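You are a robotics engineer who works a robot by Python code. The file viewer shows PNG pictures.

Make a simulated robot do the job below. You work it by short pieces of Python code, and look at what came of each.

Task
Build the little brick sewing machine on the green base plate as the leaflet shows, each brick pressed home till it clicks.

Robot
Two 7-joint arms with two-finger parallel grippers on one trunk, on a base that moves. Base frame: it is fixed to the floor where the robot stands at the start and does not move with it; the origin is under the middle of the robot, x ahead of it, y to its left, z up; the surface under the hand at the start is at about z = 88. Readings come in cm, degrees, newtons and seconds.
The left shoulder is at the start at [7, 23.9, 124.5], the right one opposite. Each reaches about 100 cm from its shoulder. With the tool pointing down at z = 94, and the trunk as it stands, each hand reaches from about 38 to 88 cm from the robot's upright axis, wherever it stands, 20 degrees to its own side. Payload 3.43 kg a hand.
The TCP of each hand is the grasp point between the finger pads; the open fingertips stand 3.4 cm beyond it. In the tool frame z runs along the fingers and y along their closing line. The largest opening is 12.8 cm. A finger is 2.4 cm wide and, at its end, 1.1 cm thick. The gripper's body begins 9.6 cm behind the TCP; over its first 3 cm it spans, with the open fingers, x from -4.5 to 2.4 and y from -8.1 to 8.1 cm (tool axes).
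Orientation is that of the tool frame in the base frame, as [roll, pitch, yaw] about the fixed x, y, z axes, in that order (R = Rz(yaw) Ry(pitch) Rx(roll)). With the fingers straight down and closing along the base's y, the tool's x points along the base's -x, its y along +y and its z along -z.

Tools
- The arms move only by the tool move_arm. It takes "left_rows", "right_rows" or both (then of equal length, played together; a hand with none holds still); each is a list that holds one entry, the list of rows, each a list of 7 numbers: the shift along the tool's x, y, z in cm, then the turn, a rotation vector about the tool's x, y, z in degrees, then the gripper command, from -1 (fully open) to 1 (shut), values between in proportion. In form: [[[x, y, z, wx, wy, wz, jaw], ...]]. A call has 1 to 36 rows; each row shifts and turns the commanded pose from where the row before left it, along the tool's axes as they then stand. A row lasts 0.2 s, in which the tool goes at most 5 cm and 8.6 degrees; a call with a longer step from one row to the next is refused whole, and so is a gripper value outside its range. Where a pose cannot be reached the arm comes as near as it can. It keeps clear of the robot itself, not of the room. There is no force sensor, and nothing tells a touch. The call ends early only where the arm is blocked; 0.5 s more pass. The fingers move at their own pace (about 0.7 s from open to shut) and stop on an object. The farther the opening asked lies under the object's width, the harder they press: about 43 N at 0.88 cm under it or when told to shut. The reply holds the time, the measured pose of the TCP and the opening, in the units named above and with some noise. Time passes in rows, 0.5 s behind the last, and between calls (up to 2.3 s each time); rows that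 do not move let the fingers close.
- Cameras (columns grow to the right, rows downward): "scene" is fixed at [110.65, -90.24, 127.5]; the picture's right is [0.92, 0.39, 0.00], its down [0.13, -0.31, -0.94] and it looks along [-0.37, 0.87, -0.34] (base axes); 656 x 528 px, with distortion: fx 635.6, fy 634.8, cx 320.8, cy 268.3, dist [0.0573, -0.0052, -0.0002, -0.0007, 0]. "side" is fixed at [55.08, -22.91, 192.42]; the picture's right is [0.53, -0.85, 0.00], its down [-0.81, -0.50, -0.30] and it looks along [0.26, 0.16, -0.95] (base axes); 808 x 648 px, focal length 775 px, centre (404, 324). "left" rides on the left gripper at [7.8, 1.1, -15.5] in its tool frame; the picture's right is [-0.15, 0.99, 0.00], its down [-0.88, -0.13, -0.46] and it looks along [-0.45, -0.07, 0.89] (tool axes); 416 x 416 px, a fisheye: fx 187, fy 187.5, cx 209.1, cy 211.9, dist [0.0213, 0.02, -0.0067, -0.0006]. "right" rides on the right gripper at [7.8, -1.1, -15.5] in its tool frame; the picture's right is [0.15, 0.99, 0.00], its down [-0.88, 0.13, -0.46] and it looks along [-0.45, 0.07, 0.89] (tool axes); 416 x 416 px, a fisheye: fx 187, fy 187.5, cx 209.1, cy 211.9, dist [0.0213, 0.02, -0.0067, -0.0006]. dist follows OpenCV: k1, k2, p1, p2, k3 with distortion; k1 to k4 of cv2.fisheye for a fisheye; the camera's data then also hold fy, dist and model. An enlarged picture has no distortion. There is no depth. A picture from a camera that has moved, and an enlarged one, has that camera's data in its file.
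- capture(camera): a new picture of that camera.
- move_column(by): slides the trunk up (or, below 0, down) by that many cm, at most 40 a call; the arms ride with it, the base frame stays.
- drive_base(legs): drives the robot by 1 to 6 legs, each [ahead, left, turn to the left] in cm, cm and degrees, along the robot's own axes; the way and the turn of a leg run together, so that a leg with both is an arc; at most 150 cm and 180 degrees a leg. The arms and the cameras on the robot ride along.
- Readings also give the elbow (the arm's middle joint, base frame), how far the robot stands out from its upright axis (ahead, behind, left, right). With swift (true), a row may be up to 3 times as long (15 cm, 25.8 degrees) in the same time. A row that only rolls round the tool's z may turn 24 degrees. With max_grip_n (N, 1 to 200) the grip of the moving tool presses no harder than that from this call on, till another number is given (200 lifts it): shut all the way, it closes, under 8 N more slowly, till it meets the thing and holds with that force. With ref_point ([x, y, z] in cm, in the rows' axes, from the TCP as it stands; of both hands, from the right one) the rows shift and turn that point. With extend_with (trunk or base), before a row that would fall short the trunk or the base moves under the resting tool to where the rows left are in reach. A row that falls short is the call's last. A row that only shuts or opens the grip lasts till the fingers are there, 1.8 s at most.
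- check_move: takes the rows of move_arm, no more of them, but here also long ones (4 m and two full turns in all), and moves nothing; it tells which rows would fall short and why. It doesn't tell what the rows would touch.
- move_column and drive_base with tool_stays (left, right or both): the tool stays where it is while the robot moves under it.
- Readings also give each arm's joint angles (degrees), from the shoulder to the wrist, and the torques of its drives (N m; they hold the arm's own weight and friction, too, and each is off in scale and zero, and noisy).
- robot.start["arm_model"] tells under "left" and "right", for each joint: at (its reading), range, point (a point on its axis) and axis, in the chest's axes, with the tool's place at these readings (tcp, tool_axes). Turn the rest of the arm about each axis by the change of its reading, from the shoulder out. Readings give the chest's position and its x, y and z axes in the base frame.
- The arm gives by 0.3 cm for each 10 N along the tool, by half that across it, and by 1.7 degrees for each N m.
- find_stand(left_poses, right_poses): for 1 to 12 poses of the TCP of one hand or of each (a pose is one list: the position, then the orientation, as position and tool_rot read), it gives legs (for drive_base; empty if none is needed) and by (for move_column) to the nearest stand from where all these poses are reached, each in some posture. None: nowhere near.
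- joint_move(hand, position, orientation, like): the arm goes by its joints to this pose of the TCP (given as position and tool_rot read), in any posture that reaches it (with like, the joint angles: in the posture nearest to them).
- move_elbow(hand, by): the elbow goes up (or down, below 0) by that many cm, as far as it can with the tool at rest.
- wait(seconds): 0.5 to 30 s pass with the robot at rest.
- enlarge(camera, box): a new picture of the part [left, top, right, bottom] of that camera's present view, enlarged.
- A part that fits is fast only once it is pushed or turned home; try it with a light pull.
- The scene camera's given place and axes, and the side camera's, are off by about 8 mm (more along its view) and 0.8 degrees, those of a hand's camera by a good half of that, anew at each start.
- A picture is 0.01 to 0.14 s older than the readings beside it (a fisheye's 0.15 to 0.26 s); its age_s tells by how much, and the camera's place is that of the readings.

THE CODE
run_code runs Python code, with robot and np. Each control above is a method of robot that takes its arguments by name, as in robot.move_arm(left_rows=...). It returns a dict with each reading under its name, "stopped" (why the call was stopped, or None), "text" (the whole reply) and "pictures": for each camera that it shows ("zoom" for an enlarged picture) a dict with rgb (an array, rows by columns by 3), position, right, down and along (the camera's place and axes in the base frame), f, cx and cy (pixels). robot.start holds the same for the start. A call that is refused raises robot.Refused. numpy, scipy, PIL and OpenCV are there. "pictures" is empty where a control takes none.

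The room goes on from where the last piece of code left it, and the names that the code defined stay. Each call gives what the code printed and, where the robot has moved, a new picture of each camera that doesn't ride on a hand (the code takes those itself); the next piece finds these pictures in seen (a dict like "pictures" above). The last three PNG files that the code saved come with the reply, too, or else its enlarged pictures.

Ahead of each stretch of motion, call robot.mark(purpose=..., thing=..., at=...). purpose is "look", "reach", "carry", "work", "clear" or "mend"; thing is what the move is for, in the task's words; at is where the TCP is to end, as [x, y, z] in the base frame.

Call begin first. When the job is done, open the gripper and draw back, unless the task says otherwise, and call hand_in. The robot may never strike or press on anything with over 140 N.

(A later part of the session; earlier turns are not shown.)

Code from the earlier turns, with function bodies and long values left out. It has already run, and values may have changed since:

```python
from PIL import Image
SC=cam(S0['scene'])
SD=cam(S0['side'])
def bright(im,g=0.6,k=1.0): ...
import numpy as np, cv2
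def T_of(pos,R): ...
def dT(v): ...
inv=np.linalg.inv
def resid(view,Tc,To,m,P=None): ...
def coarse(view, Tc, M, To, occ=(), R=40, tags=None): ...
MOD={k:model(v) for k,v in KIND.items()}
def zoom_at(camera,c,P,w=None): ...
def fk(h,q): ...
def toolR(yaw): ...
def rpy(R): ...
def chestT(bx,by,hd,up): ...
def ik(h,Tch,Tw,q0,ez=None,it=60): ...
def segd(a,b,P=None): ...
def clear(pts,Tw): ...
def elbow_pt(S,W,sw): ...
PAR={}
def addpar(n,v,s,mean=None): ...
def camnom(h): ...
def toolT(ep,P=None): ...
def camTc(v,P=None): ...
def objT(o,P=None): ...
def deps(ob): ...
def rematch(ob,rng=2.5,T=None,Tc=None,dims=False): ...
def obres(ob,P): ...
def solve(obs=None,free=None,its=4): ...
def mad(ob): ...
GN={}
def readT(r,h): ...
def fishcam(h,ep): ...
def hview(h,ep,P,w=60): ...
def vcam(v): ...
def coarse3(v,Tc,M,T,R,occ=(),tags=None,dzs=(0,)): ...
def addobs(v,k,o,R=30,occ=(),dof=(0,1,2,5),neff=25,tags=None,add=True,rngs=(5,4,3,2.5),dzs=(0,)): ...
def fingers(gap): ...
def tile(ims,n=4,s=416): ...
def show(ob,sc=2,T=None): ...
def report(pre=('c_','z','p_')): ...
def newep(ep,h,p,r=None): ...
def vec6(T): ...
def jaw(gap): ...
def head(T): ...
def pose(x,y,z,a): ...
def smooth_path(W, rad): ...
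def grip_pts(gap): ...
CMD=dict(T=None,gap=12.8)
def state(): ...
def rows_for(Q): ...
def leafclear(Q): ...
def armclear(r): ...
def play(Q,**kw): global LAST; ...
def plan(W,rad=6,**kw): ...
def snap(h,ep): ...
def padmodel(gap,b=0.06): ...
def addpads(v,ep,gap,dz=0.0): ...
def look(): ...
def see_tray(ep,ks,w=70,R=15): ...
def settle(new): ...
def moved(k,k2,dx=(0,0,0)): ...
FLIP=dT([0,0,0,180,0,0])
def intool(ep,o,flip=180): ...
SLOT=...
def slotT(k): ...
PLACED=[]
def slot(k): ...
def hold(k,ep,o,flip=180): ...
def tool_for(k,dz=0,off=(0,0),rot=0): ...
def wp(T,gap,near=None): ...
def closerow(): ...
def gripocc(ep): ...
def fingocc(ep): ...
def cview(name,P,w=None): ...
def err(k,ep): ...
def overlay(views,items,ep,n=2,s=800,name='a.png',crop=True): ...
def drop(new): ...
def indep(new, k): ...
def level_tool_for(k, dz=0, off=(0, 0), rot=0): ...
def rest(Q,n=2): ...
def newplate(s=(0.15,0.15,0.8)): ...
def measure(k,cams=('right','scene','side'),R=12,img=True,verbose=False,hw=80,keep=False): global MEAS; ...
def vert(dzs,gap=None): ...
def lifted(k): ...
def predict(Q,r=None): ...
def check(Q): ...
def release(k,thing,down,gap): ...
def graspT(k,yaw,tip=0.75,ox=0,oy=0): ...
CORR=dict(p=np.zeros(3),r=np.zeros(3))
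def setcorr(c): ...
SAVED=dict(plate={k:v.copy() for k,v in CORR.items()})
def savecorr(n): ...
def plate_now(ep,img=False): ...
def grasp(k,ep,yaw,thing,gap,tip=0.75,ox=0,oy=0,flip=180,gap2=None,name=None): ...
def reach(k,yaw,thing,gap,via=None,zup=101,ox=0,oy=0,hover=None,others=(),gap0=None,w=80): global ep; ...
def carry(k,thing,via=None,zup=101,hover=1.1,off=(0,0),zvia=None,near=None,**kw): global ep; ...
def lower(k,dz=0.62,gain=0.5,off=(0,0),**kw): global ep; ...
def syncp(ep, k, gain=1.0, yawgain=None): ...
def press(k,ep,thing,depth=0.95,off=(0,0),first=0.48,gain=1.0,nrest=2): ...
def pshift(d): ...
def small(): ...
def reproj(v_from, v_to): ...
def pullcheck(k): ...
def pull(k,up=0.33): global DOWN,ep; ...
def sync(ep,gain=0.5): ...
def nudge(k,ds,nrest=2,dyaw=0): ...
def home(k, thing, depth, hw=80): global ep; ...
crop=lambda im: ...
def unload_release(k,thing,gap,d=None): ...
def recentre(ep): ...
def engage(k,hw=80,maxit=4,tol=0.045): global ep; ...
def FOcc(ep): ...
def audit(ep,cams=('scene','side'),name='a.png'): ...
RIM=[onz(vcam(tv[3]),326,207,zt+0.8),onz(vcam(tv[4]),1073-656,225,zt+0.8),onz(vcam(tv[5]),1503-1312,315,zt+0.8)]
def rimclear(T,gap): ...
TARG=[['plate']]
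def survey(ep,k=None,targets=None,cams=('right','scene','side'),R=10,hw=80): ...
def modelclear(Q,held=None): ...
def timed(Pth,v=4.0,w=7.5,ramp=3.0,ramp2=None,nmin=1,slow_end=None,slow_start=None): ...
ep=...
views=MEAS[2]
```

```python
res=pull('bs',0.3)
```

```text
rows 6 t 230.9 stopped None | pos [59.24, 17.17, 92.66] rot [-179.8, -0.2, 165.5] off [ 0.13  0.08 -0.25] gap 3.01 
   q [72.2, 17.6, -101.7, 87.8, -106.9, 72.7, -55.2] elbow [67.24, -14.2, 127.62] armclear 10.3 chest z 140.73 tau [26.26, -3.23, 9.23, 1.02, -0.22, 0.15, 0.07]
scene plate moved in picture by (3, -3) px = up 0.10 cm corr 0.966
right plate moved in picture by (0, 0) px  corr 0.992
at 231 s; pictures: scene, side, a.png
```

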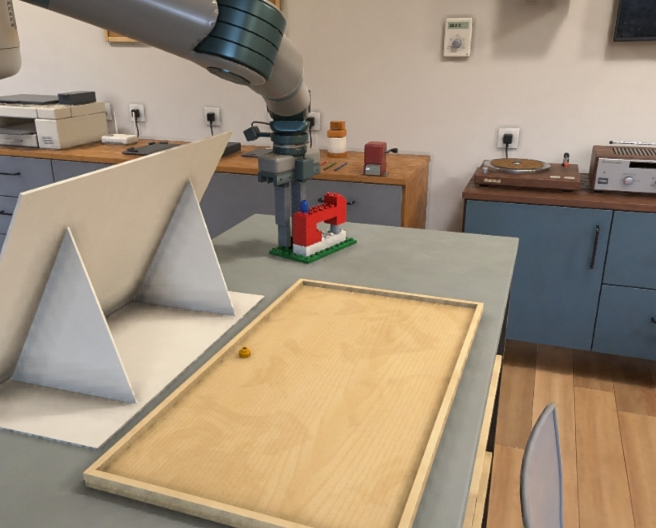

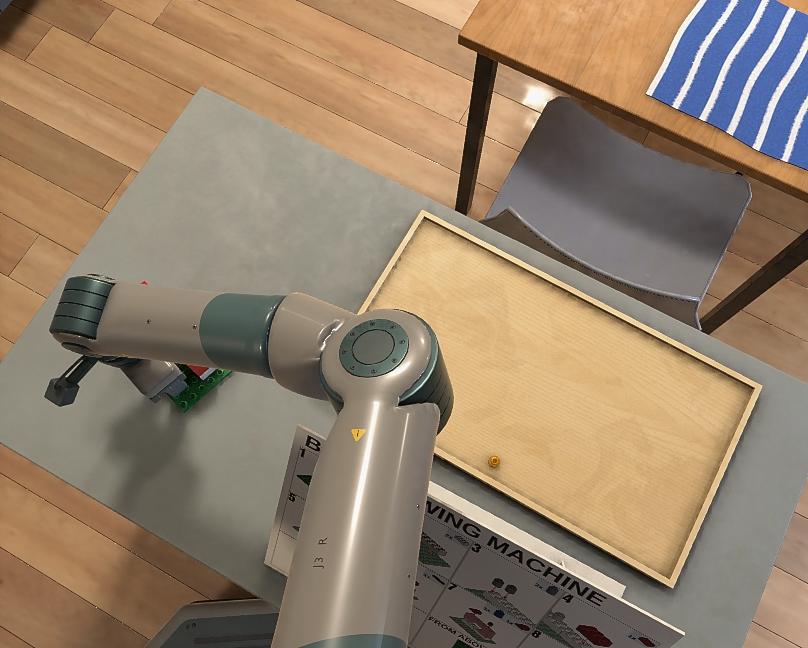

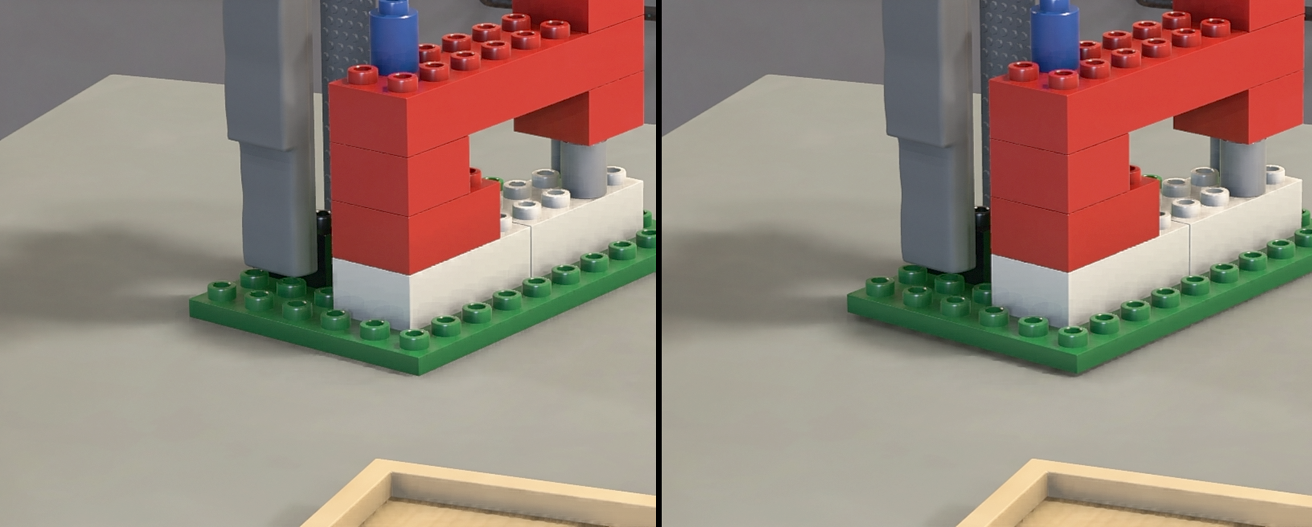

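```python
vb=[v for v in MEAS[2] if v.name=='right'][0]
va=hview('right',ep,objT(('held','bs',ep))[:3,3]+[0,0,0.6],80)
A=reproj(va,vb); B=vb.rgb
print(A.shape,B.shape)
D=np.clip(128+3*(A.astype(int)-B.astype(int)),0,255).astype(np.uint8)
im=np.hstack([cv2.resize(x,(640,640),interpolation=cv2.INTER_CUBIC) for x in (bright(B,0.6),bright(A,0.6),D)])
Image.fromarray(im).save('a.png')
```

```text
(416, 416, 3) (416, 416, 3)
at 231 s; pictures: a.png
```

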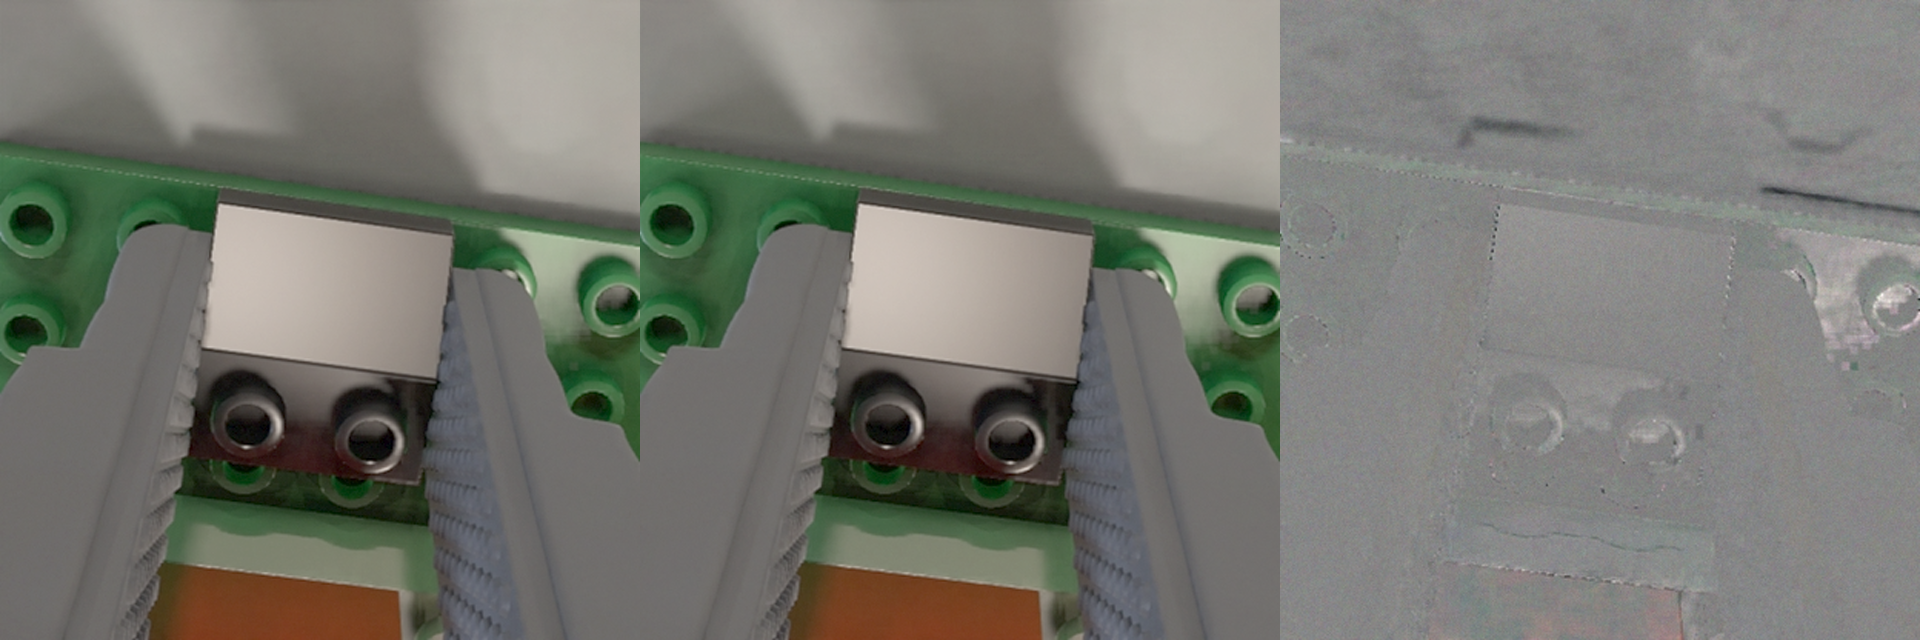

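```python
print(PAR['o_yel'],PAR['ztray'],MOD['yel']['h'])
for yaw in(-20,-15,-10,-5,0,5,10,15):
    print(yaw,rimclear(graspT('yel',yaw,0.15),2.8),rimclear(graspT('yel',yaw,0.15),3.2))
print(RIM)
print(CORR, {k:v['p'] for k,v in SAVED.items()})
z=zoom_at('side',SD,objT(('tray','yel'))[:3,3]); z2=zoom_at('scene',SC,objT(('tray','yel'))[:3,3])
```

```text
[ 73.03 -25.96  -0.  ] [88.72] 0.6073138656136717
-20 [22.35  0.04] [22.17 -0.04]
-15 [22.38  0.21] [22.19  0.15]
-10 [22.42  0.39] [22.23  0.35]
-5 [22.48  0.59] [22.29  0.56]
0 [22.57  0.8 ] [22.37  0.79]
5 [22.58  0.78] [22.38  0.77]
10 [22.49  0.57] [22.3   0.55]
15 [22.43  0.38] [22.23  0.33]
[array([69.94, -0.96, 89.53]), array([98.26,  0.43, 89.53]), array([ 71.98, -52.11,  89.53])]
{'p': array([-0.06,  0.08,  0.09]), 'r': array([ 0.01, -0.  ,  0.  ])} {'plate': array([-0.06,  0.08,  0.09]), 'w2': array([ 0.25, -0.  , -0.3 ]), 'g1': array([ 0.06, -0.14,  0.12]), 'g2': array([-0.03, -0.01,  0.11]), 'r23': array([-0.12,  0.01,  0.1 ]), 'ra': array([-0.06,  0.01,  0.11]), 'rb': array([-0.08, -0.04,  0.15]), 'r28': array([-0.1 , -0.02,  0.14]), 'blue': array([-0.13,  0.01,  0.14]), 'rs': array([-0.13,  0.08,  0.1 ]), 'bs': array([-0.05,  0.06,  0.07])}
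at 231 s; pictures: 671_zoom.png, 672_zoom.png
```

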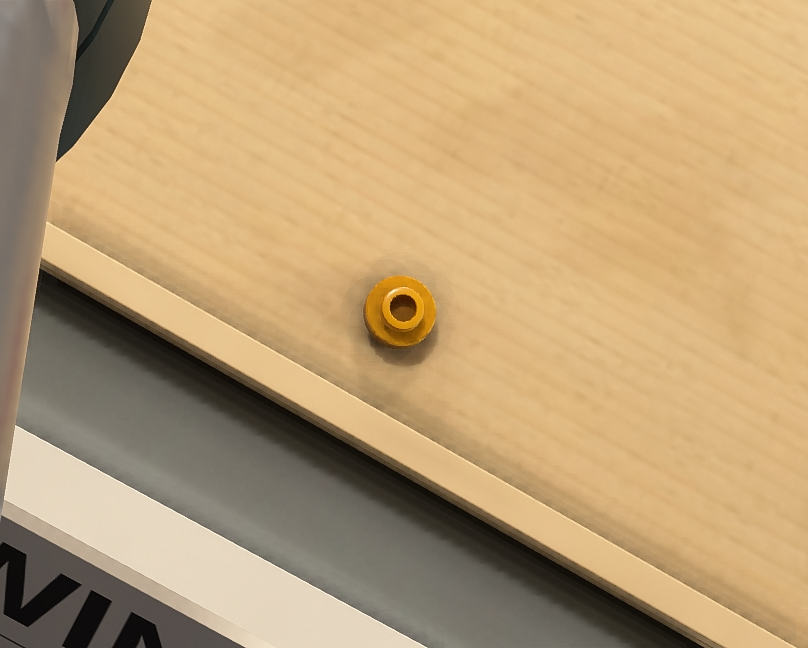

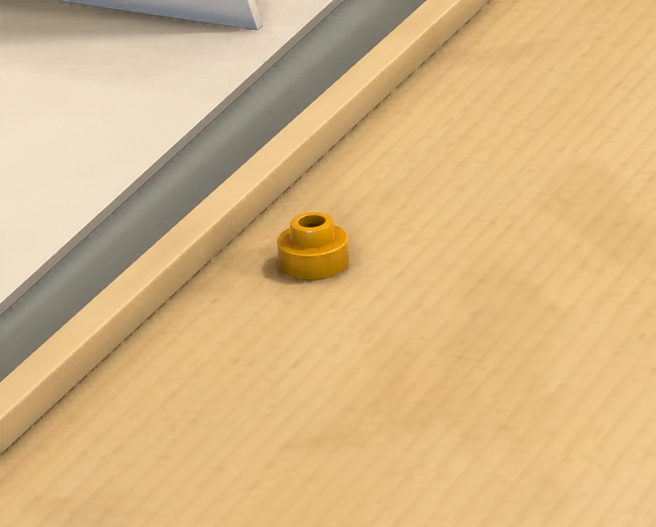

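```python
def ypath():
    g=wp(graspT('yel',2.3,0.15),3.2,near=2.3); s=state(); zh=PAR['ztray'][0]+0.95+3.4+0.9
    W=[[s[0]-1.3,s[1]+0.3,97.0,s[3],s[4]],[56.6,9.5,101.8,s[3]-22,s[4]],[64,4,102.5,112,4],[77,0,102.5,72,3.2],[g[0]+0.6,g[1],101,g[3],3.2],[g[0],g[1],zh,g[3],3.2]]
    return rest(plan(W,rad=[3,5,6,10,5],ramp=3,ramp2=6,slow_start=(3,1.3),w=8.2,v=4.3),2),g
keep=dict(CMD); CMD['gap']=4.4; CMD['T']=CMD['T'].copy(); CMD['T'][2,3]-=0.3
Q,g=ypath(); PLACED.append('bs')
try:
    print(np.round(Q,1)); print(modelclear(Q)); q,E,cm,em=predict(Q); print(leafclear(Q),cm,em,q,E)
    print([round(leafclear(Q[i:i+1]),1) for i in range(len(Q))])
finally:
    PLACED.pop(); CMD.update(keep)
print(robot.start['arm_model']['right'])
```

```text
[[ 59.1  17.1  92.7 165.9   4.4]
 [ 58.9  17.1  93.3 165.9   4.4]
 [ 58.6  17.2  94.5 165.9   4.4]
 [ 58.2  17.1  95.7 165.3   4.4]
 [ 57.8  16.3  97.3 163.    4.4]
 [ 57.3  14.   99.1 156.5   4.4]
 [ 57.2  11.3 100.6 148.4   4.4]
 [ 58.    9.2 101.5 140.3   4.3]
 [ 59.4   7.5 102.  132.1   4.2]
 [ 61.2   6.1 102.2 124.    4.1]
 [ 63.3   4.8 102.4 115.9   4. ]
 [ 65.6   3.7 102.4 107.7   3.9]
 [ 68.1   2.8 102.5  99.6   3.7]
 [ 70.7   1.9 102.5  91.5   3.6]
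 [ 72.9   0.8 102.5  83.3   3.4]
 [ 74.4  -0.8 102.4  75.2   3.3]
 [ 75.4  -2.9 102.3  67.    3.3]
 [ 75.9  -5.3 102.2  58.9   3.2]
 [ 75.9  -8.  102.   50.8   3.2]
 [ 75.6 -10.9 101.9  42.6   3.2]
 [ 75.2 -14.  101.7  34.5   3.2]
 [ 74.8 -17.  101.5  26.4   3.2]
 [ 74.4 -20.  101.3  18.2   3.2]
 [ 74.  -23.  100.9  10.3   3.2]
 [ 73.5 -25.4  98.9   3.8   3.2]
 [ 73.2 -26.   96.3   2.3   3.2]
 [ 73.1 -26.   94.7   2.3   3.2]
 [ 73.  -26.   94.1   2.3   3.2]
 [ 73.  -26.   94.    2.3   3.2]
 [ 73.  -26.   94.    2.3   3.2]
 [ 73.  -26.   94.    2.3   3.2]]
[ 0.6  0.6  0.8  1.6  2.9  2.4  1.7  2.8  3.6  4.6  6.1  8.1  9.5 10.4
 12.  14.  16.1 18.3 20.6 23.1 25.7 28.3 30.7 32.8 33.9 33.5 33.  32.9
 32.8 32.8 32.8]
4.9820848170406045 10.281809191411064 0.0057504168150676145 [  60.47   74.15  -92.88  110.26 -109.85   63.93   74.49] [ 63.25 -54.22 133.35]
[np.float64(16.4), np.float64(16.4), np.float64(16.4), np.float64(16.2), np.float64(15.5), np.float64(13.3), np.float64(11.0), np.float64(9.4), np.float64(8.2), np.float64(7.2), np.float64(6.3), np.float64(5.9), np.float64(5.7), np.float64(6.3), np.float64(7.2), np.float64(7.7), np.float64(7.8), np.float64(7.8), np.float64(7.7), np.float64(7.6), np.float64(7.7), np.float64(7.7), np.float64(7.3), np.float64(7.0), np.float64(5.9), np.float64(5.2), np.float64(5.1), np.float64(5.0), np.float64(5.0), np.float64(5.0), np.float64(5.0)]
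{'at': [95.08, 45.47, -61.23, 121.35, -68.73, 115.1, -98.43], 'range': [[-66.0, 170.0], [-23.0, 147.0], [-147.0, 147.0], [2.0, 144.0], [-164.0, 164.0], [-115.0, 115.0], [-172.0, 172.0]], 'point': [[6.49, -16.27, 0.07], [6.49, -23.88, 0.08], [15.46, -33.04, 0.91], [38.29, -52.42, 4.63], [42.61, -43.71, 10.29], [45.59, -23.2, 20.0], [45.63, -23.2, 14.5]], 'axis': [[0.0, -1.0, 0.0005], [0.0926, -0.0005, -0.9957], [0.6982, -0.7129, 0.0653], [-0.4228, -0.337, 0.8412], [0.13, 0.8961, 0.4244], [-0.9891, 0.1469, -0.007], [0.007, -0.0008, -1.0]], 'slides': [False, False, False, False, False, False, False], 'tcp': [45.75, -23.21, -3.59], 'tool_axes': [[-1.0, 0.0003, -0.007], [0.0003, 1.0, -0.0008], [0.007, -0.0008, -1.0]]}
at 231 s; pictures: none, as the robot has not moved
```

```python
r=release('bs','black slope brick',0.3,4.6)
def ypath():
    g=wp(graspT('yel',2.3,0.15),3.2,near=2.3); s=state(); zh=PAR['ztray'][0]+0.95+3.4+0.9
    W=[[s[0]-1.8,s[1]+0.45,97.2,s[3],s[4]],[55.8,9.8,101.8,s[3]-22,s[4]],[64,4.3,102.5,112,4],[77,0,102.5,72,3.2],[g[0]+0.8,g[1],101,g[3],3.2],[g[0],g[1],zh,g[3],3.2]]
    return rest(plan(W,rad=[3,5,6,10,5],ramp=3,ramp2=7,slow_start=(3,1.3),w=8.2,v=4.3),3),g
Q,g=ypath(); mc=modelclear(Q); print(mc)
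if check(Q) and mc[4:].min()>1.9:
    robot.mark(purpose='reach',thing='yellow round plate',at=[float(t) for t in g[:3]]); r=play(Q)
    k='yel'; ep=look(); new=see_tray(ep,[k],w=60,R=25); settle(new); report(('n_'+ep,'o_'+k))
    print('actual-cmd',vec6(inv(CMD['T'])@toolT(ep))); print('brick in tool',(inv(toolT(ep))@objT(('tray',k)))[:3,3])
    TARG[0]=None
    plate_now(ep); tile([show(ob) for ob in new],3,600).save('b.png'); au=audit(ep)
```

```text
rows 4 t 232.0 stopped None | pos [59.13, 17.18, 92.54] rot [-179.8, -0.1, 165.6] off [ 0.02  0.09 -0.07] gap 4.6 
   q [72.0, 17.5, -101.9, 87.7, -107.3, 72.5, -55.0] elbow [66.68, -13.94, 127.34] armclear 10.1 chest z 140.74 tau [25.25, -1.95, 9.32, 2.01, 0.0, 0.09, 0.15]
[ 0.7  0.7  0.8  1.6  2.9  3.1  2.4  2.7  3.3  4.2  5.4  7.4  9.  10.
 11.4 13.3 15.4 17.5 19.8 22.1 24.7 27.3 29.7 32.  33.6 33.8 33.3 33.
 32.9 32.8 32.8 32.8 32.8]
rows 33 hand-leaflet 5.0 arm axis-leaflet 10.3 pred q [  60.   74.  -93.  110. -110.   64.   74.] elbow [ 63. -54. 133.] | every row is in reach
rows 33 t 239.6 stopped None | pos [72.83, -25.94, 94.13] rot [179.9, -0.1, 2.0] off [-0.2   0.02  0.16] gap 3.27 
   q [61.9, 74.4, -94.6, 111.6, -110.5, 64.0, 76.2] elbow [63.14, -54.62, 133.67] armclear 9.9 chest z 140.7 tau [13.08, 7.32, 8.28, 1.67, -0.36, 0.2, 0.38]
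yel [0.03 0.07 0.26] 0.29 119
mad [0.35]
o_yel [ 73.03 -25.96  -0.  ] [0.02 0.02 0.  ]
n_R77 [ 0.03  0.05  0.06 -0.    0.    0.  ] [0.03 0.02 0.05 0.06 0.06 0.06]
actual-cmd [-0.18  0.05 -0.11 -0.09  0.1   0.26]
brick in tool [ 0.16 -0.07  5.36]
plate [  63.     19.55 -104.22] [('sc', 'plate', 0.37), ('sc', 'w1', 0.48), ('sc', 'w2', 0.38), ('sc', 'r23', 0.17), ('sc', 'rb', 0.35), ('sc', 'r28', 0.51), ('sc', 'bs', 0.38), ('si', 'plate', 0.32), ('si', 'w1', 0.53), ('si', 'r23', 0.63), ('si', 'rb', 0.66), ('si', 'r28', 0.88), ('si', 'blue', 0.97), ('si', 'bs', 0.43)]
plate [ 0.    0.01  0.    0.02 -0.02  0.01] n 4124 mad 0.3
w1 [ 0.   -0.01 -0.    0.53 -0.33  0.11] n 227 mad 0.24
w2 [ 0.    0.01  0.    0.33 -0.12  0.26] n 427 mad 0.28
g1 [ 0.05  0.02  0.02 -0.02  0.02 -0.01] n 53 mad 0.3
g2 [-0.01 -0.   -0.   -0.    0.03 -0.01] n 10 mad 0.01
r23 [-0.01  0.01  0.    0.22  0.34 -0.4 ] n 297 mad 0.21
ra [0.04 0.01 0.03 0.13 0.2  0.24] n 136 mad 0.16
rb [-0.01  0.01  0.03  0.03  0.7  -0.01] n 225 mad 0.2
r28 [-0.    0.    0.    1.16 -0.13 -0.01] n 1871 mad 0.38
blue [-0.02 -0.06 -0.02 -0.02  0.02 -0.01] n 196 mad 0.37
rs [ 0.02  0.05  0.01 -0.55 -0.21  0.09] n 491 mad 0.27
bs [-0.01 -0.    0.   -0.12  0.01 -0.18] n 406 mad 0.26
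at 240 s; pictures: scene, side, b.png, a.png
```

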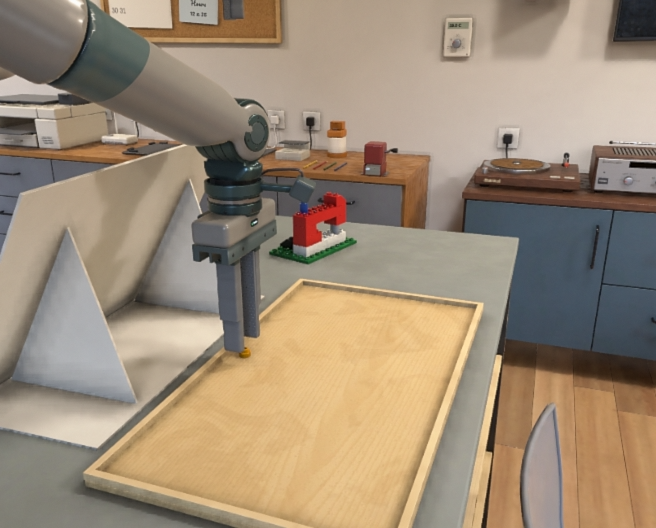

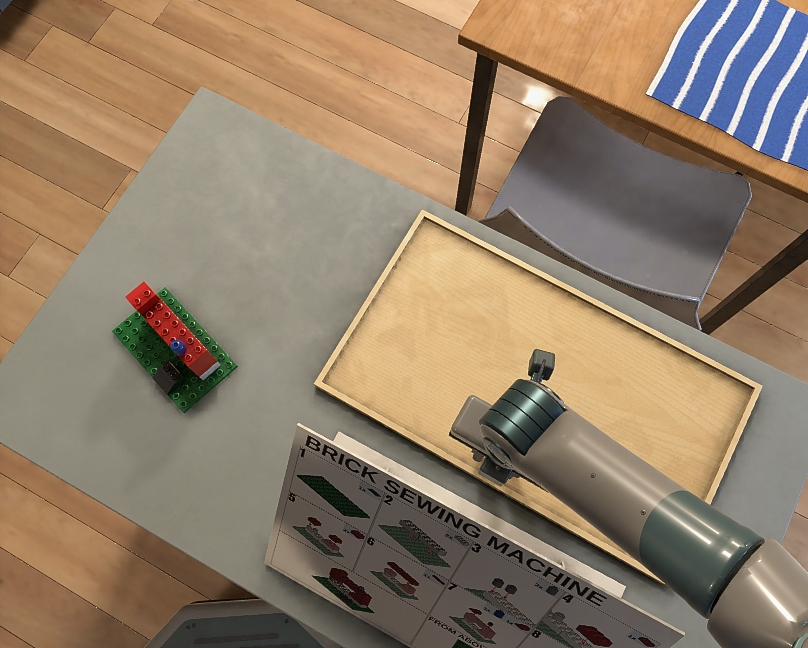

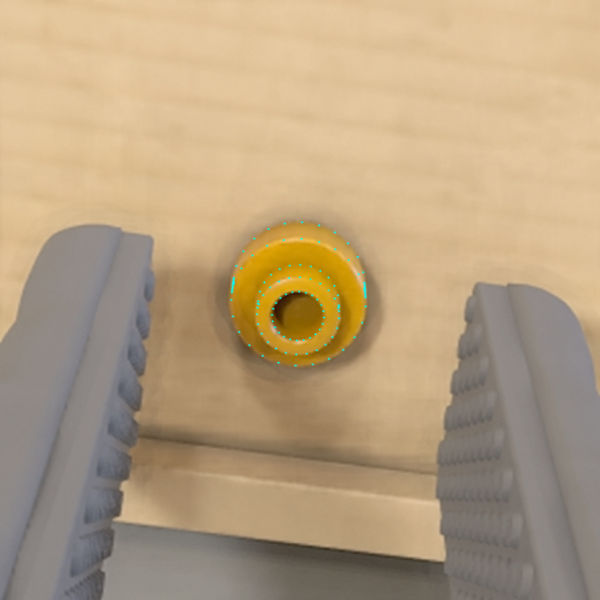

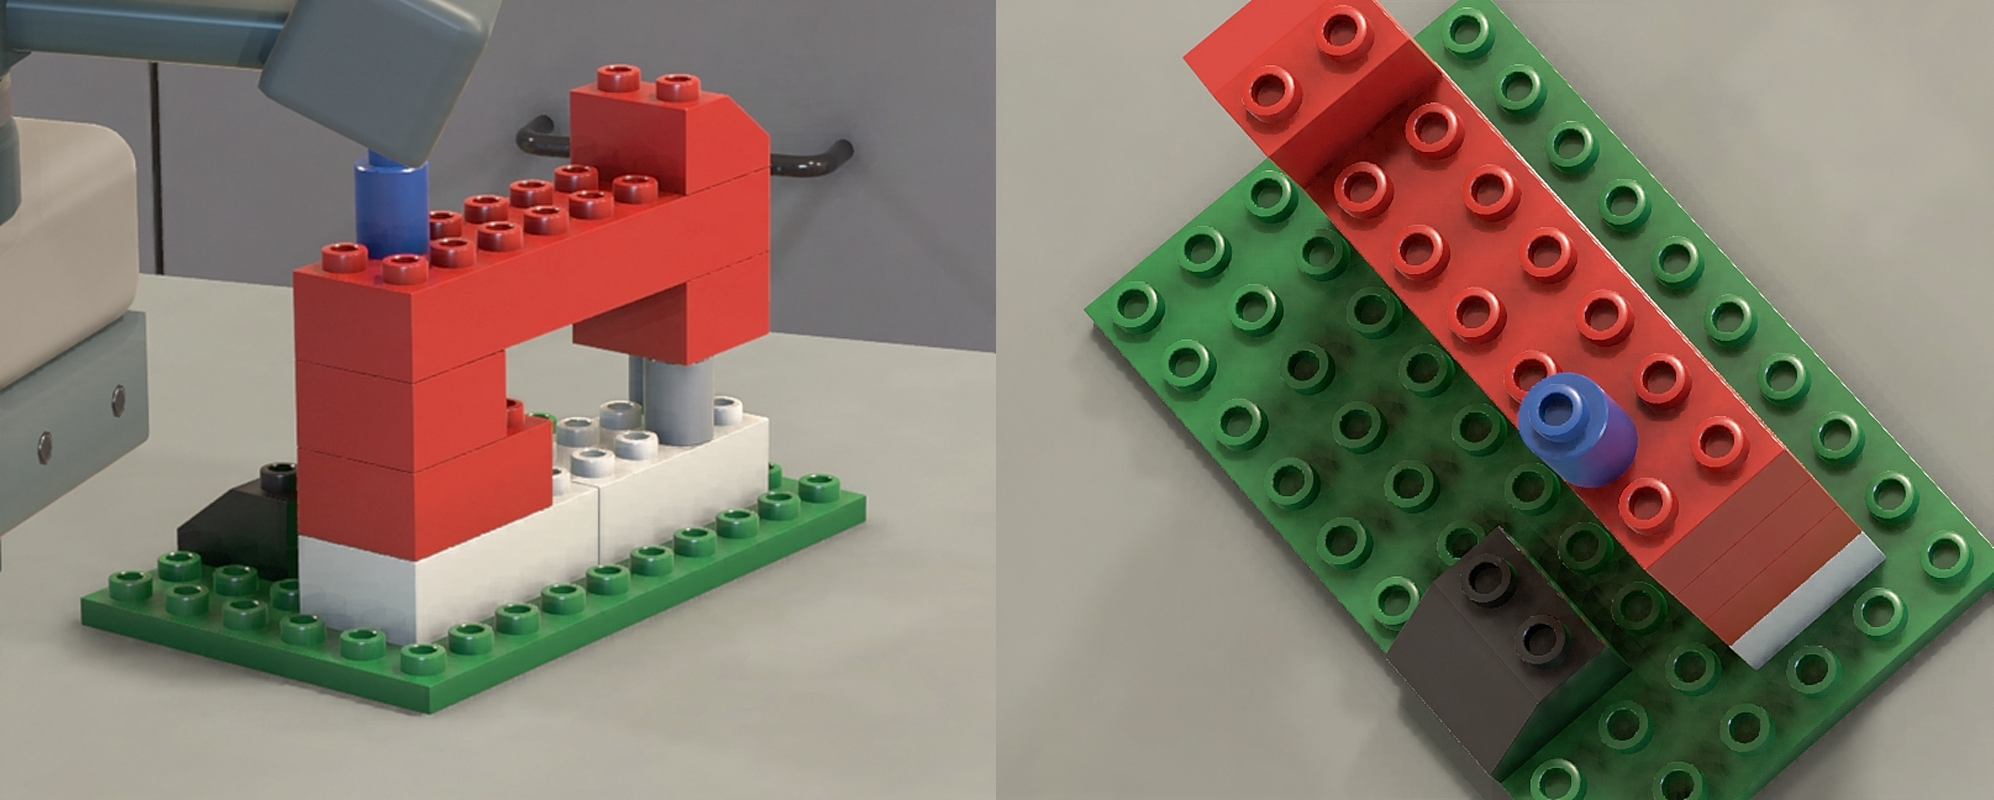

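```python
import os,glob
fs=sorted(glob.glob('*_zoom.png')); print(len(fs),fs[:5],os.getcwd(),os.listdir('.')[:20])
P=slot('rb')[:3,3]+[0,0,0.9]
def zz(cam,c,P,w):
    z=zoom_at(cam,c,P,w); return z
z=zz('scene',SC,P,50); print(type(z), z.keys() if isinstance(z,dict) else dir(z))
```

```text
0 [] /workdir/runs/start0 ['now.json', '.link', 'leaf_side.png', '.new', 'a.png', '.mark', 'c.png', 'tmp.png', '.shown', 'leaf_right.png', 'lib.py', 'printed.txt', 'ba.py', 'pics', 'b.png']
<class 'dict'> dict_keys(['position', 'right', 'down', 'along', 'f', 'cx', 'cy', 'age_s', 'rgb'])
at 240 s; pictures: 683_zoom.png
```

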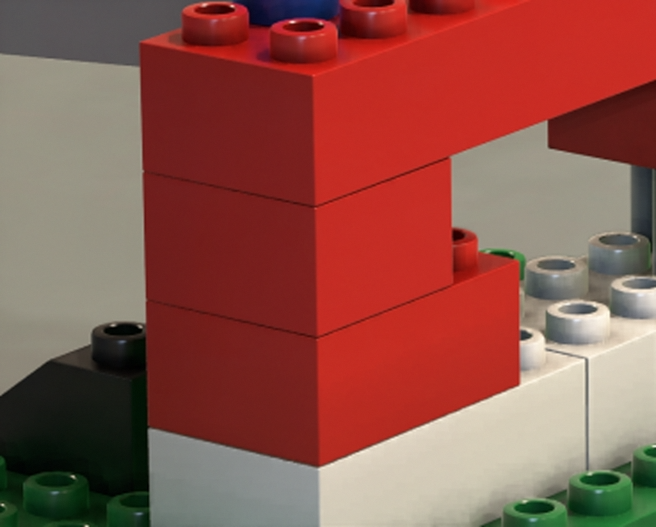

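```python
print(len(os.listdir('pics')),sorted(os.listdir('pics'))[-8:])
ims=[zoom_at('scene',SC,P,50) for _ in range(4)]
im=np.mean([x['rgb'].astype(float) for x in ims],0); f=ims[0]['f']; dist=np.linalg.norm(P-np.array(ims[0]['position'])); cmpx=dist/f; print('cm/px',cmpx)
lin=(im[...,0]/255)**2.2
def seam(x0,y0,x1,y1,n=6):
    out=[]
    for a,b in zip(np.linspace(0,1,n+1)[:-1],np.linspace(0,1,n+1)[1:]):
        v=[]
        for t in np.linspace(a,b,20):
            x=int(round(x0+t*(x1-x0))); y=int(round(y0+t*(y1-y0))); col=lin[y-12:y+13,x]; bg=np.interp(np.arange(25),[2,22],[col[:5].mean(),col[-5:].mean()])
            v.append((1-col/bg)[5:20].sum())
        out.append(np.mean(v)*cmpx*10)
    return np.round(out,2)
print('rb/r28 end (front->back) mm',seam(152,173,308,204)); print('r23/rb end',seam(154,301,310,334))
print('rb/r28 back',seam(322,204,444,160)); print('r23/rb back',seam(324,334,446,290))
Image.fromarray(bright(im.astype(np.uint8),0.8)).resize((1312,1056),Image.BICUBIC).save('a.png')
```

```text
1238 ['681_zoom.json', '681_zoom.png', '682_scene.json', '682_scene.png', '682_side.json', '682_side.png', '683_zoom.json', '683_zoom.png']
cm/px 0.014381849761929005
rb/r28 end (front->back) mm [0.19 0.2  0.21 0.24 0.25 0.26]
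r23/rb end [0.18 0.22 0.23 0.26 0.27 0.24]
rb/r28 back [0.25 0.26 0.28 0.31 0.32 0.32]
r23/rb back [0.27 0.28 0.26 0.25 0.26 0.27]
at 240 s; pictures: a.png
```

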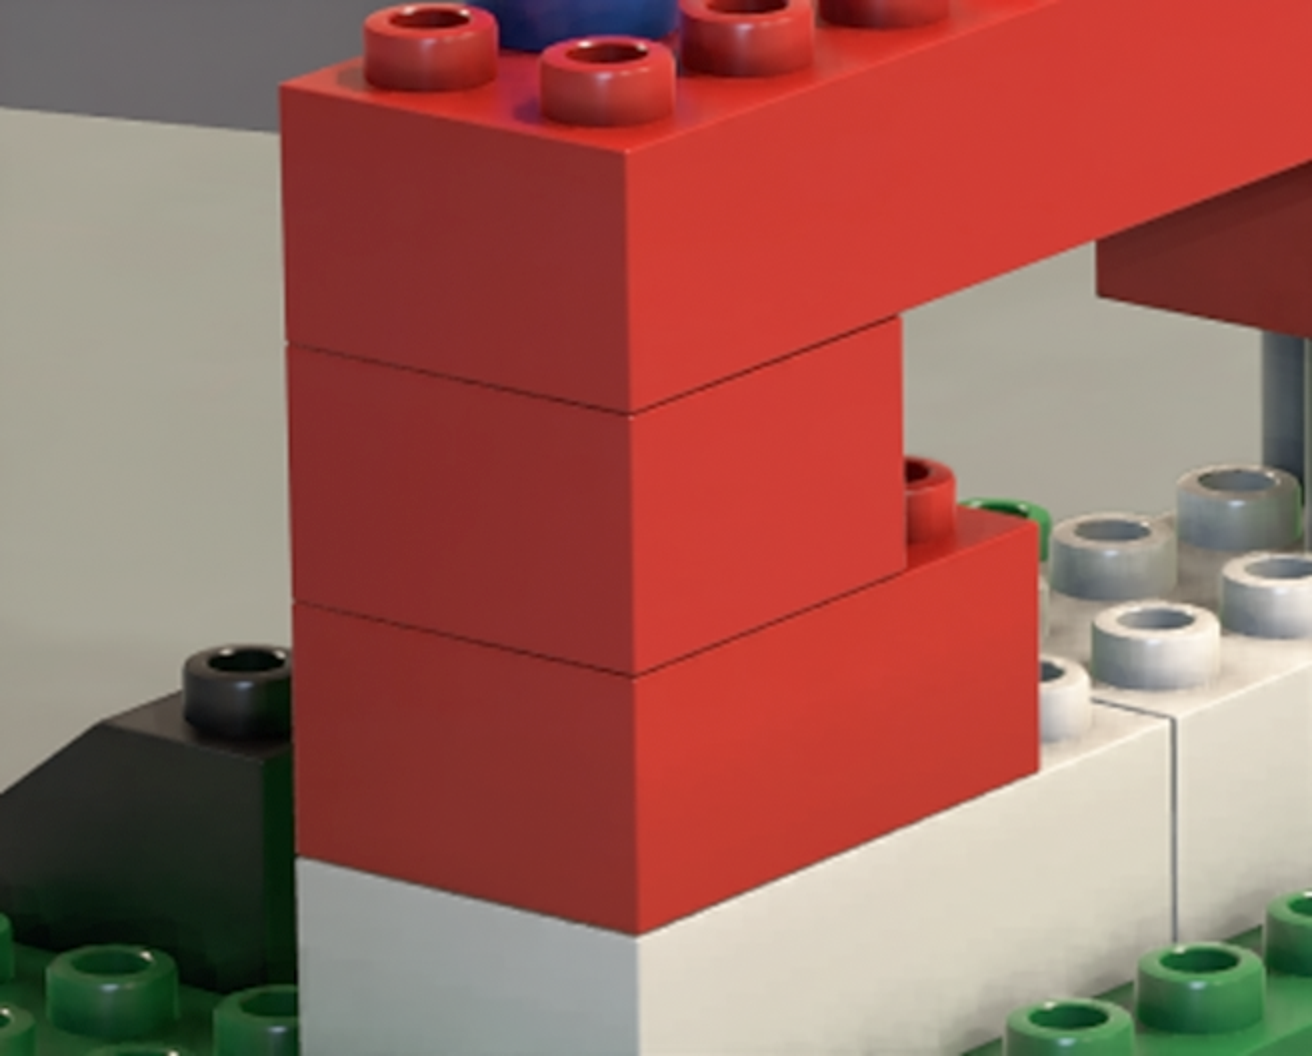

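```python
print({k:np.round(v,2) for k,v in PAR.items() if k.startswith('g_')})
k='yel'; sync(ep); savecorr(k); T=graspT(k,2.3,0.12); g=wp(T,2.7); s=state()
robot.mark(purpose='reach',thing='yellow round plate',at=[float(t) for t in g[:3]])
mid=list(g); mid[2]=s[2]-0.6
Q=rest(plan([mid,g],rad=0.5,v=0.7,ramp=1.5,ramp2=2),2); print(np.round(Q,2))
r=play(Q); ep=look(); new=see_tray(ep,[k],w=60,R=20); settle(new); report(('n_'+ep,'o_'+k))
print('actual-cmd',vec6(inv(CMD['T'])@toolT(ep))); print('brick in tool',(inv(toolT(ep))@objT(('tray',k)))[:3,3])
z=zoom_at('scene',SC,objT(('tray','yel'))[:3,3]+[0,0,0.8],60)
Image.fromarray(np.hstack([np.array(tile([show(ob) for ob in new],1,528)),z['rgb']])).save('a.png')
```

```text
{'g_w1': array([ 0.07, -0.  , -0.  ,  0.24, -0.24, -0.  ]), 'g_w2': array([ 0.13, -0.01, -0.11,  0.  ,  0.  ,  0.  ]), 'g_g1': array([ 0.27,  0.  ,  0.04,  0.18,  0.16, -0.  ]), 'g_g2': array([ 0.12, -0.  , -0.12,  0.1 ,  0.29, -0.  ]), 'g_r23': array([ 0.01, -0.02, -0.04, -0.16,  0.16, -0.05]), 'g_ra': array([ 0.  , -0.01, -0.04, -0.12,  0.11,  0.06]), 'g_rb': array([ 0.09, -0.01,  0.03,  0.09, -0.02, -0.02]), 'g_r28': array([ 0.02, -0.01, -0.05,  0.06,  0.18, -0.02]), 'g_blue': array([-0.07, -0.01, -0.1 ,  0.26,  0.14, -0.  ]), 'g_rs': array([ 0.01,  0.02, -0.09, -0.01,  0.06, -0.04]), 'g_bs': array([0.04, 0.02, 0.05, 0.11, 0.33, 0.08])}
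corr yel [-0.14  0.05  0.14] [ 0.38 -0.12  0.11]
[[ 72.97 -25.98  93.87   2.21   3.07]
 [ 73.02 -25.96  93.35   2.28   2.77]
 [ 73.03 -25.96  92.8    2.3    2.7 ]
 [ 73.03 -25.96  92.35   2.3    2.7 ]
 [ 73.03 -25.96  92.25   2.3    2.7 ]
 [ 73.03 -25.96  92.25   2.3    2.7 ]
 [ 73.03 -25.96  92.25   2.3    2.7 ]]
rows 7 t 241.0 stopped None | pos [72.92, -25.92, 92.35] rot [179.9, 0.0, 2.0] off [-0.11  0.04  0.1 ] gap 2.75 
   q [60.4, 73.2, -94.9, 109.6, -111.3, 62.3, 76.1] elbow [63.34, -53.69, 132.86] armclear 9.4 chest z 140.7 tau [12.39, 7.77, 7.05, 1.1, -0.18, -0.03, 0.2]
yel [0.02 0.03 0.1 ] 0.38 120
mad [0.4]
o_yel [ 73.03 -25.95  -0.  ] [0.02 0.02 0.  ]
n_R78 [ 0.    0.02  0.03 -0.    0.    0.  ] [0.03 0.02 0.04 0.06 0.06 0.06]
actual-cmd [-0.08 -0.06 -0.07 -0.12  0.03  0.3 ]
brick in tool [0.08 0.05 3.59]
Traceback (most recent call last):
  File "code94", line 9, in <module>
    Image.fromarray(np.hstack([np.array(tile([show(ob) for ob in new],1,528)),z['rgb']])).save('a.png')
                    ~~~~~~~~~^^^^^^^^^^^^^^^^^^^^^^^^^^^^^^^^^^^^^^^^^^^^^^^^^^^^^^^^^^^
ValueError: all the input array dimensions except for the concatenation axis must match exactly, but along dimension 0, the array at index 0 has size 528 and the array at index 1 has size 527
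at 241 s; pictures: scene, side, 690_zoom.png, 691_zoom.png
```

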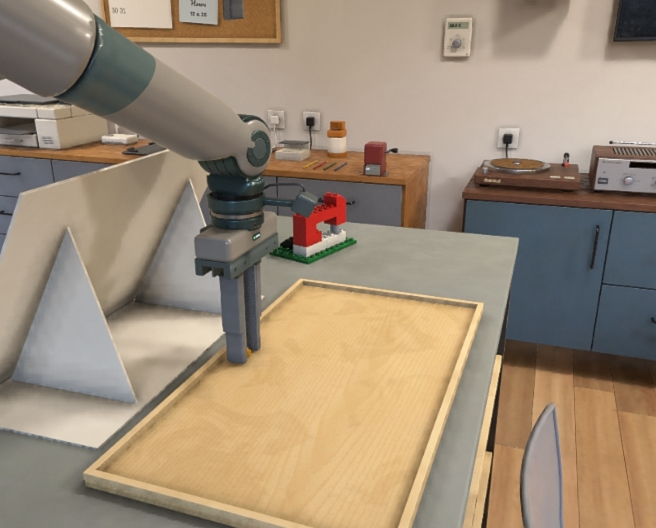

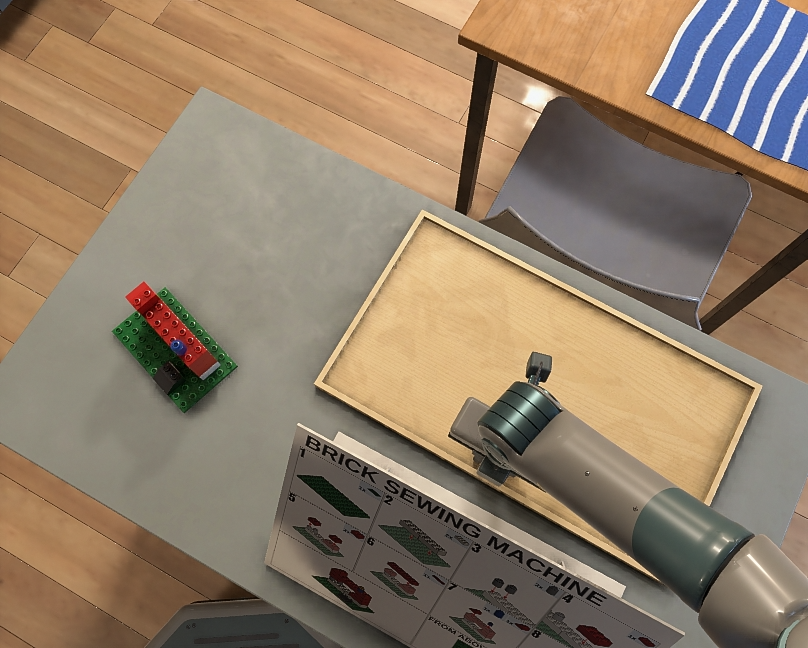

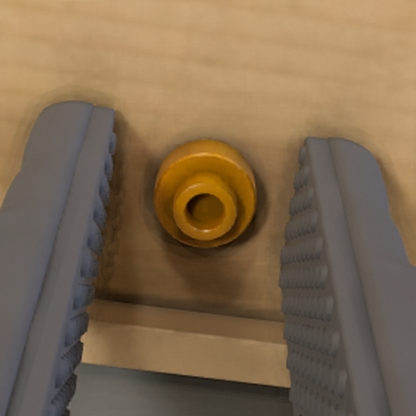

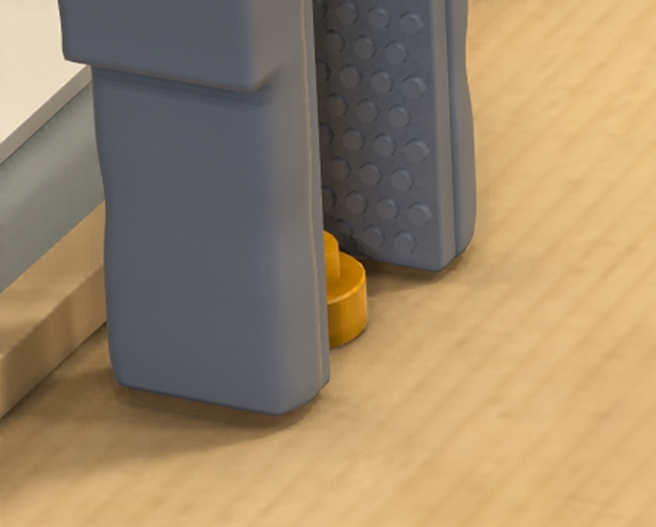

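```python
k='yel'; v=inv(toolT(ep))@objT(('tray',k))
r=play(vert([0],0))
GN[k]=T_of([v[0,3],0,v[2,3]],np.eye(3))@FLIP@dT([0,0,0,0,0,-180])
addpar('g_'+k,np.zeros(6),[0.2,0.1,0.15,0.7,1.5,0.001])
SLOT['yel']=(7,3,5,35)
ep=look(); o=('held',k,ep); va=hview('right',ep,objT(o)[:3,3]+[0,0,0.4],60)
z=zoom_at('scene',SC,objT(('tray','yel'))[:3,3]+[0,0,0.8],60)
print(wp(level_tool_for(k,0),0,near=90))
```

```text
rows 1 t 241.6 stopped None | pos [72.95, -25.94, 92.3] rot [180.0, 0.2, 2.0] off [-0.08  0.02  0.05] gap 1.46 
   q [60.4, 73.2, -94.9, 109.4, -111.1, 62.2, 75.9] elbow [63.34, -53.69, 132.86] armclear 9.5 chest z 140.7 tau [11.85, 9.1, 8.05, 1.24, -0.04, 0.13, 0.18]
[np.float64(62.81994332797238), np.float64(15.40338550406649), np.float64(101.74839594525864), np.float64(110.78236973453136), 0]
at 242 s; pictures: scene, side, 695_zoom.png, 696_zoom.png
```

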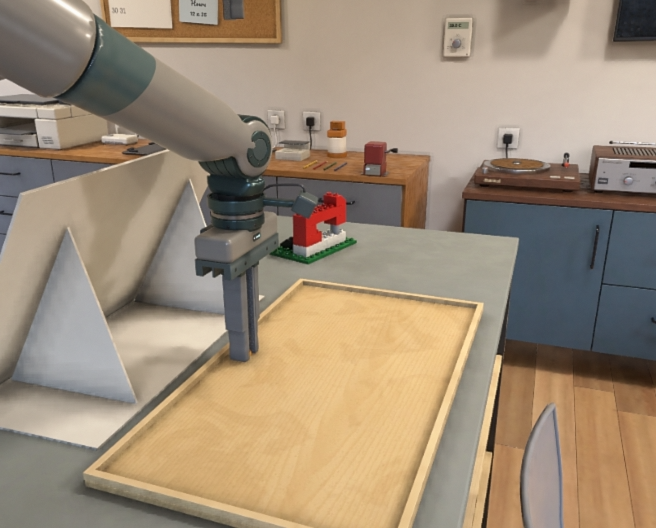

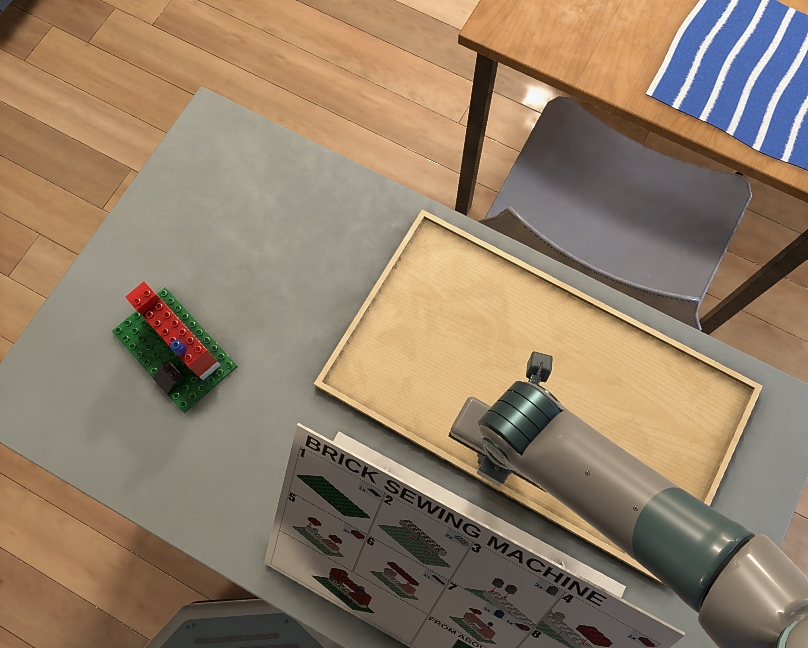

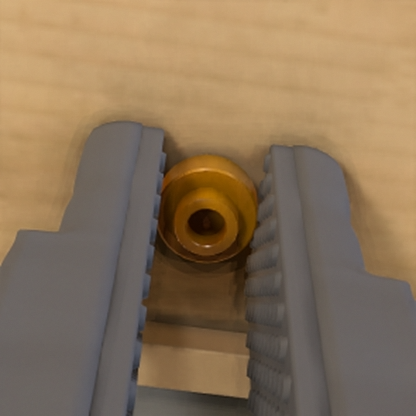

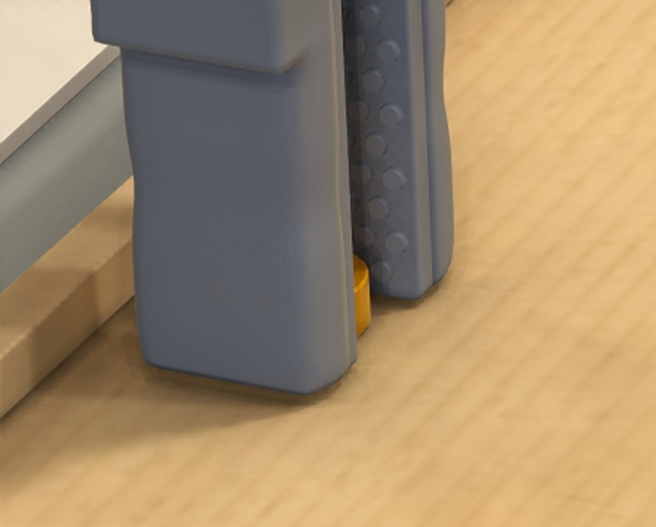

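```python
k='yel'; setcorr(SAVED['plate']); s=state(); h=wp(level_tool_for(k,1.1),0,near=90); print(s,h)
W=[[s[0]+1.2,s[1]+0.2,97.5,s[3],0],[76,-14,103,s[3]+0.3*(h[3]-s[3]),0],[73,3,106,s[3]+0.7*(h[3]-s[3]),0],[h[0],h[1],106.5,h[3],0],h]
Q=rest(plan(W,rad=[4,8,8,3],ramp=3,ramp2=7,slow_start=(1.2,1.0),slow_end=(1.5,1.2)),3); print(np.round(Q,1)); mc=modelclear(Q,'yel'); print(mc)
TARG[0]=['r28','blue','rs']
if check(Q):
    robot.mark(purpose='carry',thing='yellow round plate',at=[float(t) for t in level_tool_for(k,0)[:3,3]]); r=play(Q)
    ep=measure(k,R=18,hw=70,verbose=True)
```

```text
[np.float64(73.11875053990899), np.float64(-25.926846974405496), np.float64(92.1883400021084), np.float64(2.4282170632578755), np.float64(0.0)] [np.float64(62.81994332797238), np.float64(15.40338550406649), np.float64(102.84839594525863), np.float64(110.78236973453136), 0]
[[ 73.1 -25.9  92.3   2.4   0. ]
 [ 73.2 -25.9  92.7   2.4   0. ]
 [ 73.4 -25.9  93.6   2.4   0. ]
 [ 73.7 -25.7  94.9   2.8   0. ]
 [ 74.2 -24.9  96.9   4.9   0. ]
 [ 74.8 -22.6  99.   11.2   0. ]
 [ 75.1 -20.  100.2  18.4   0. ]
 [ 75.4 -17.4 101.3  25.5   0. ]
 [ 75.5 -14.7 102.3  32.7   0. ]
 [ 75.4 -12.  103.1  39.8   0. ]
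 [ 75.1  -9.2 103.8  47.    0. ]
 [ 74.7  -6.5 104.3  54.2   0. ]
 [ 74.1  -3.6 104.8  61.3   0. ]
 [ 73.4  -0.8 105.3  68.5   0. ]
 [ 72.4   1.9 105.6  75.7   0. ]
 [ 71.    4.7 105.9  82.8   0. ]
 [ 69.2   7.5 106.2  90.    0. ]
 [ 67.1  10.2 106.3  97.1   0. ]
 [ 64.9  12.9 106.4 104.1   0. ]
 [ 63.4  14.7 105.9 108.8   0. ]
 [ 62.9  15.3 104.7 110.4   0. ]
 [ 62.8  15.4 103.9 110.8   0. ]
 [ 62.8  15.4 103.3 110.8   0. ]
 [ 62.8  15.4 103.  110.8   0. ]
 [ 62.8  15.4 102.9 110.8   0. ]
 [ 62.8  15.4 102.8 110.8   0. ]
 [ 62.8  15.4 102.8 110.8   0. ]
 [ 62.8  15.4 102.8 110.8   0. ]
 [ 62.8  15.4 102.8 110.8   0. ]]
[32.5 32.6 32.8 33.  32.9 31.8 30.3 28.7 27.  25.  22.4 19.9 17.4 15.
 12.6 10.2  8.2  6.1  4.7  3.8  2.6  1.8  1.2  0.9  0.8  0.8  0.8  0.8
  0.8]
rows 29 hand-leaflet 5.3 arm axis-leaflet 9.7 pred q [  78.   23.  -94.   93. -102.   82.   -4.] elbow [ 69. -17. 132.] | every row is in reach
rows 29 t 248.2 stopped None | pos [62.79, 15.54, 102.83] rot [-179.8, 0.3, 110.4] off [-0.03  0.14 -0.02] gap 1.46 
   q [77.2, 23.3, -93.8, 93.8, -102.6, 82.3, -2.7] elbow [69.24, -17.29, 131.83] armclear 16.4 chest z 141.17 tau [25.93, -1.26, 8.64, 0.91, -0.02, 0.06, 0.18]
right r28 [ 0.15 -0.02  0.02  0.    0.    0.11] 0.23 364
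right yel [-0.05 -0.02  0.22 -0.   -0.   -0.  ] 0.34 89
right r28 [ 0.15  0.01 -0.02  0.    0.    0.07] 0.2 697
right rs [-0.15  0.02 -0.01  0.    0.    0.26] 0.19 270
scene r28 [-0.1  -0.09  0.    0.    0.    0.02] 0.42 913
scene blue [-0.09 -0.09  0.    0.    0.    0.  ] 0.45 110
scene rs [0.07 0.11 0.   0.   0.   0.09] 0.4 237
scene yel [-0.19  0.03  0.   -0.   -0.   -0.  ] 0.36 88
side r28 [-0.02  0.02  0.    0.    0.   -0.58] 0.49 340
side yel [-0.04  0.04  0.   -0.   -0.   -0.  ] 0.34 50
fits 10 median mad 0.53 poor [('sc', 'r28', 0.66), ('sc', 'blue', 0.75), ('sc', 'yel', 0.84), ('si', 'yel', 0.72)]
   ('right',) [-0.23  0.07  1.27 -0.5  -0.58 -0.42]
   ('scene', 'side') [-0.1   0.06  1.13 -0.5  -0.58 -0.41]
err [-0.15  0.08  1.12 -0.5  -0.58 -0.4 ] grip [ 0.06 -0.02 -0.01 -0.33 -0.3  -0.  ]
plate [  62.97   19.56 -104.15] n [ 0.13  0.07 -0.01  0.02  0.08 -0.02] actual-cmd [ 0.24  0.08 -0.03  0.17 -0.28  0.33]
at 248 s; pictures: scene, side, a.png
```

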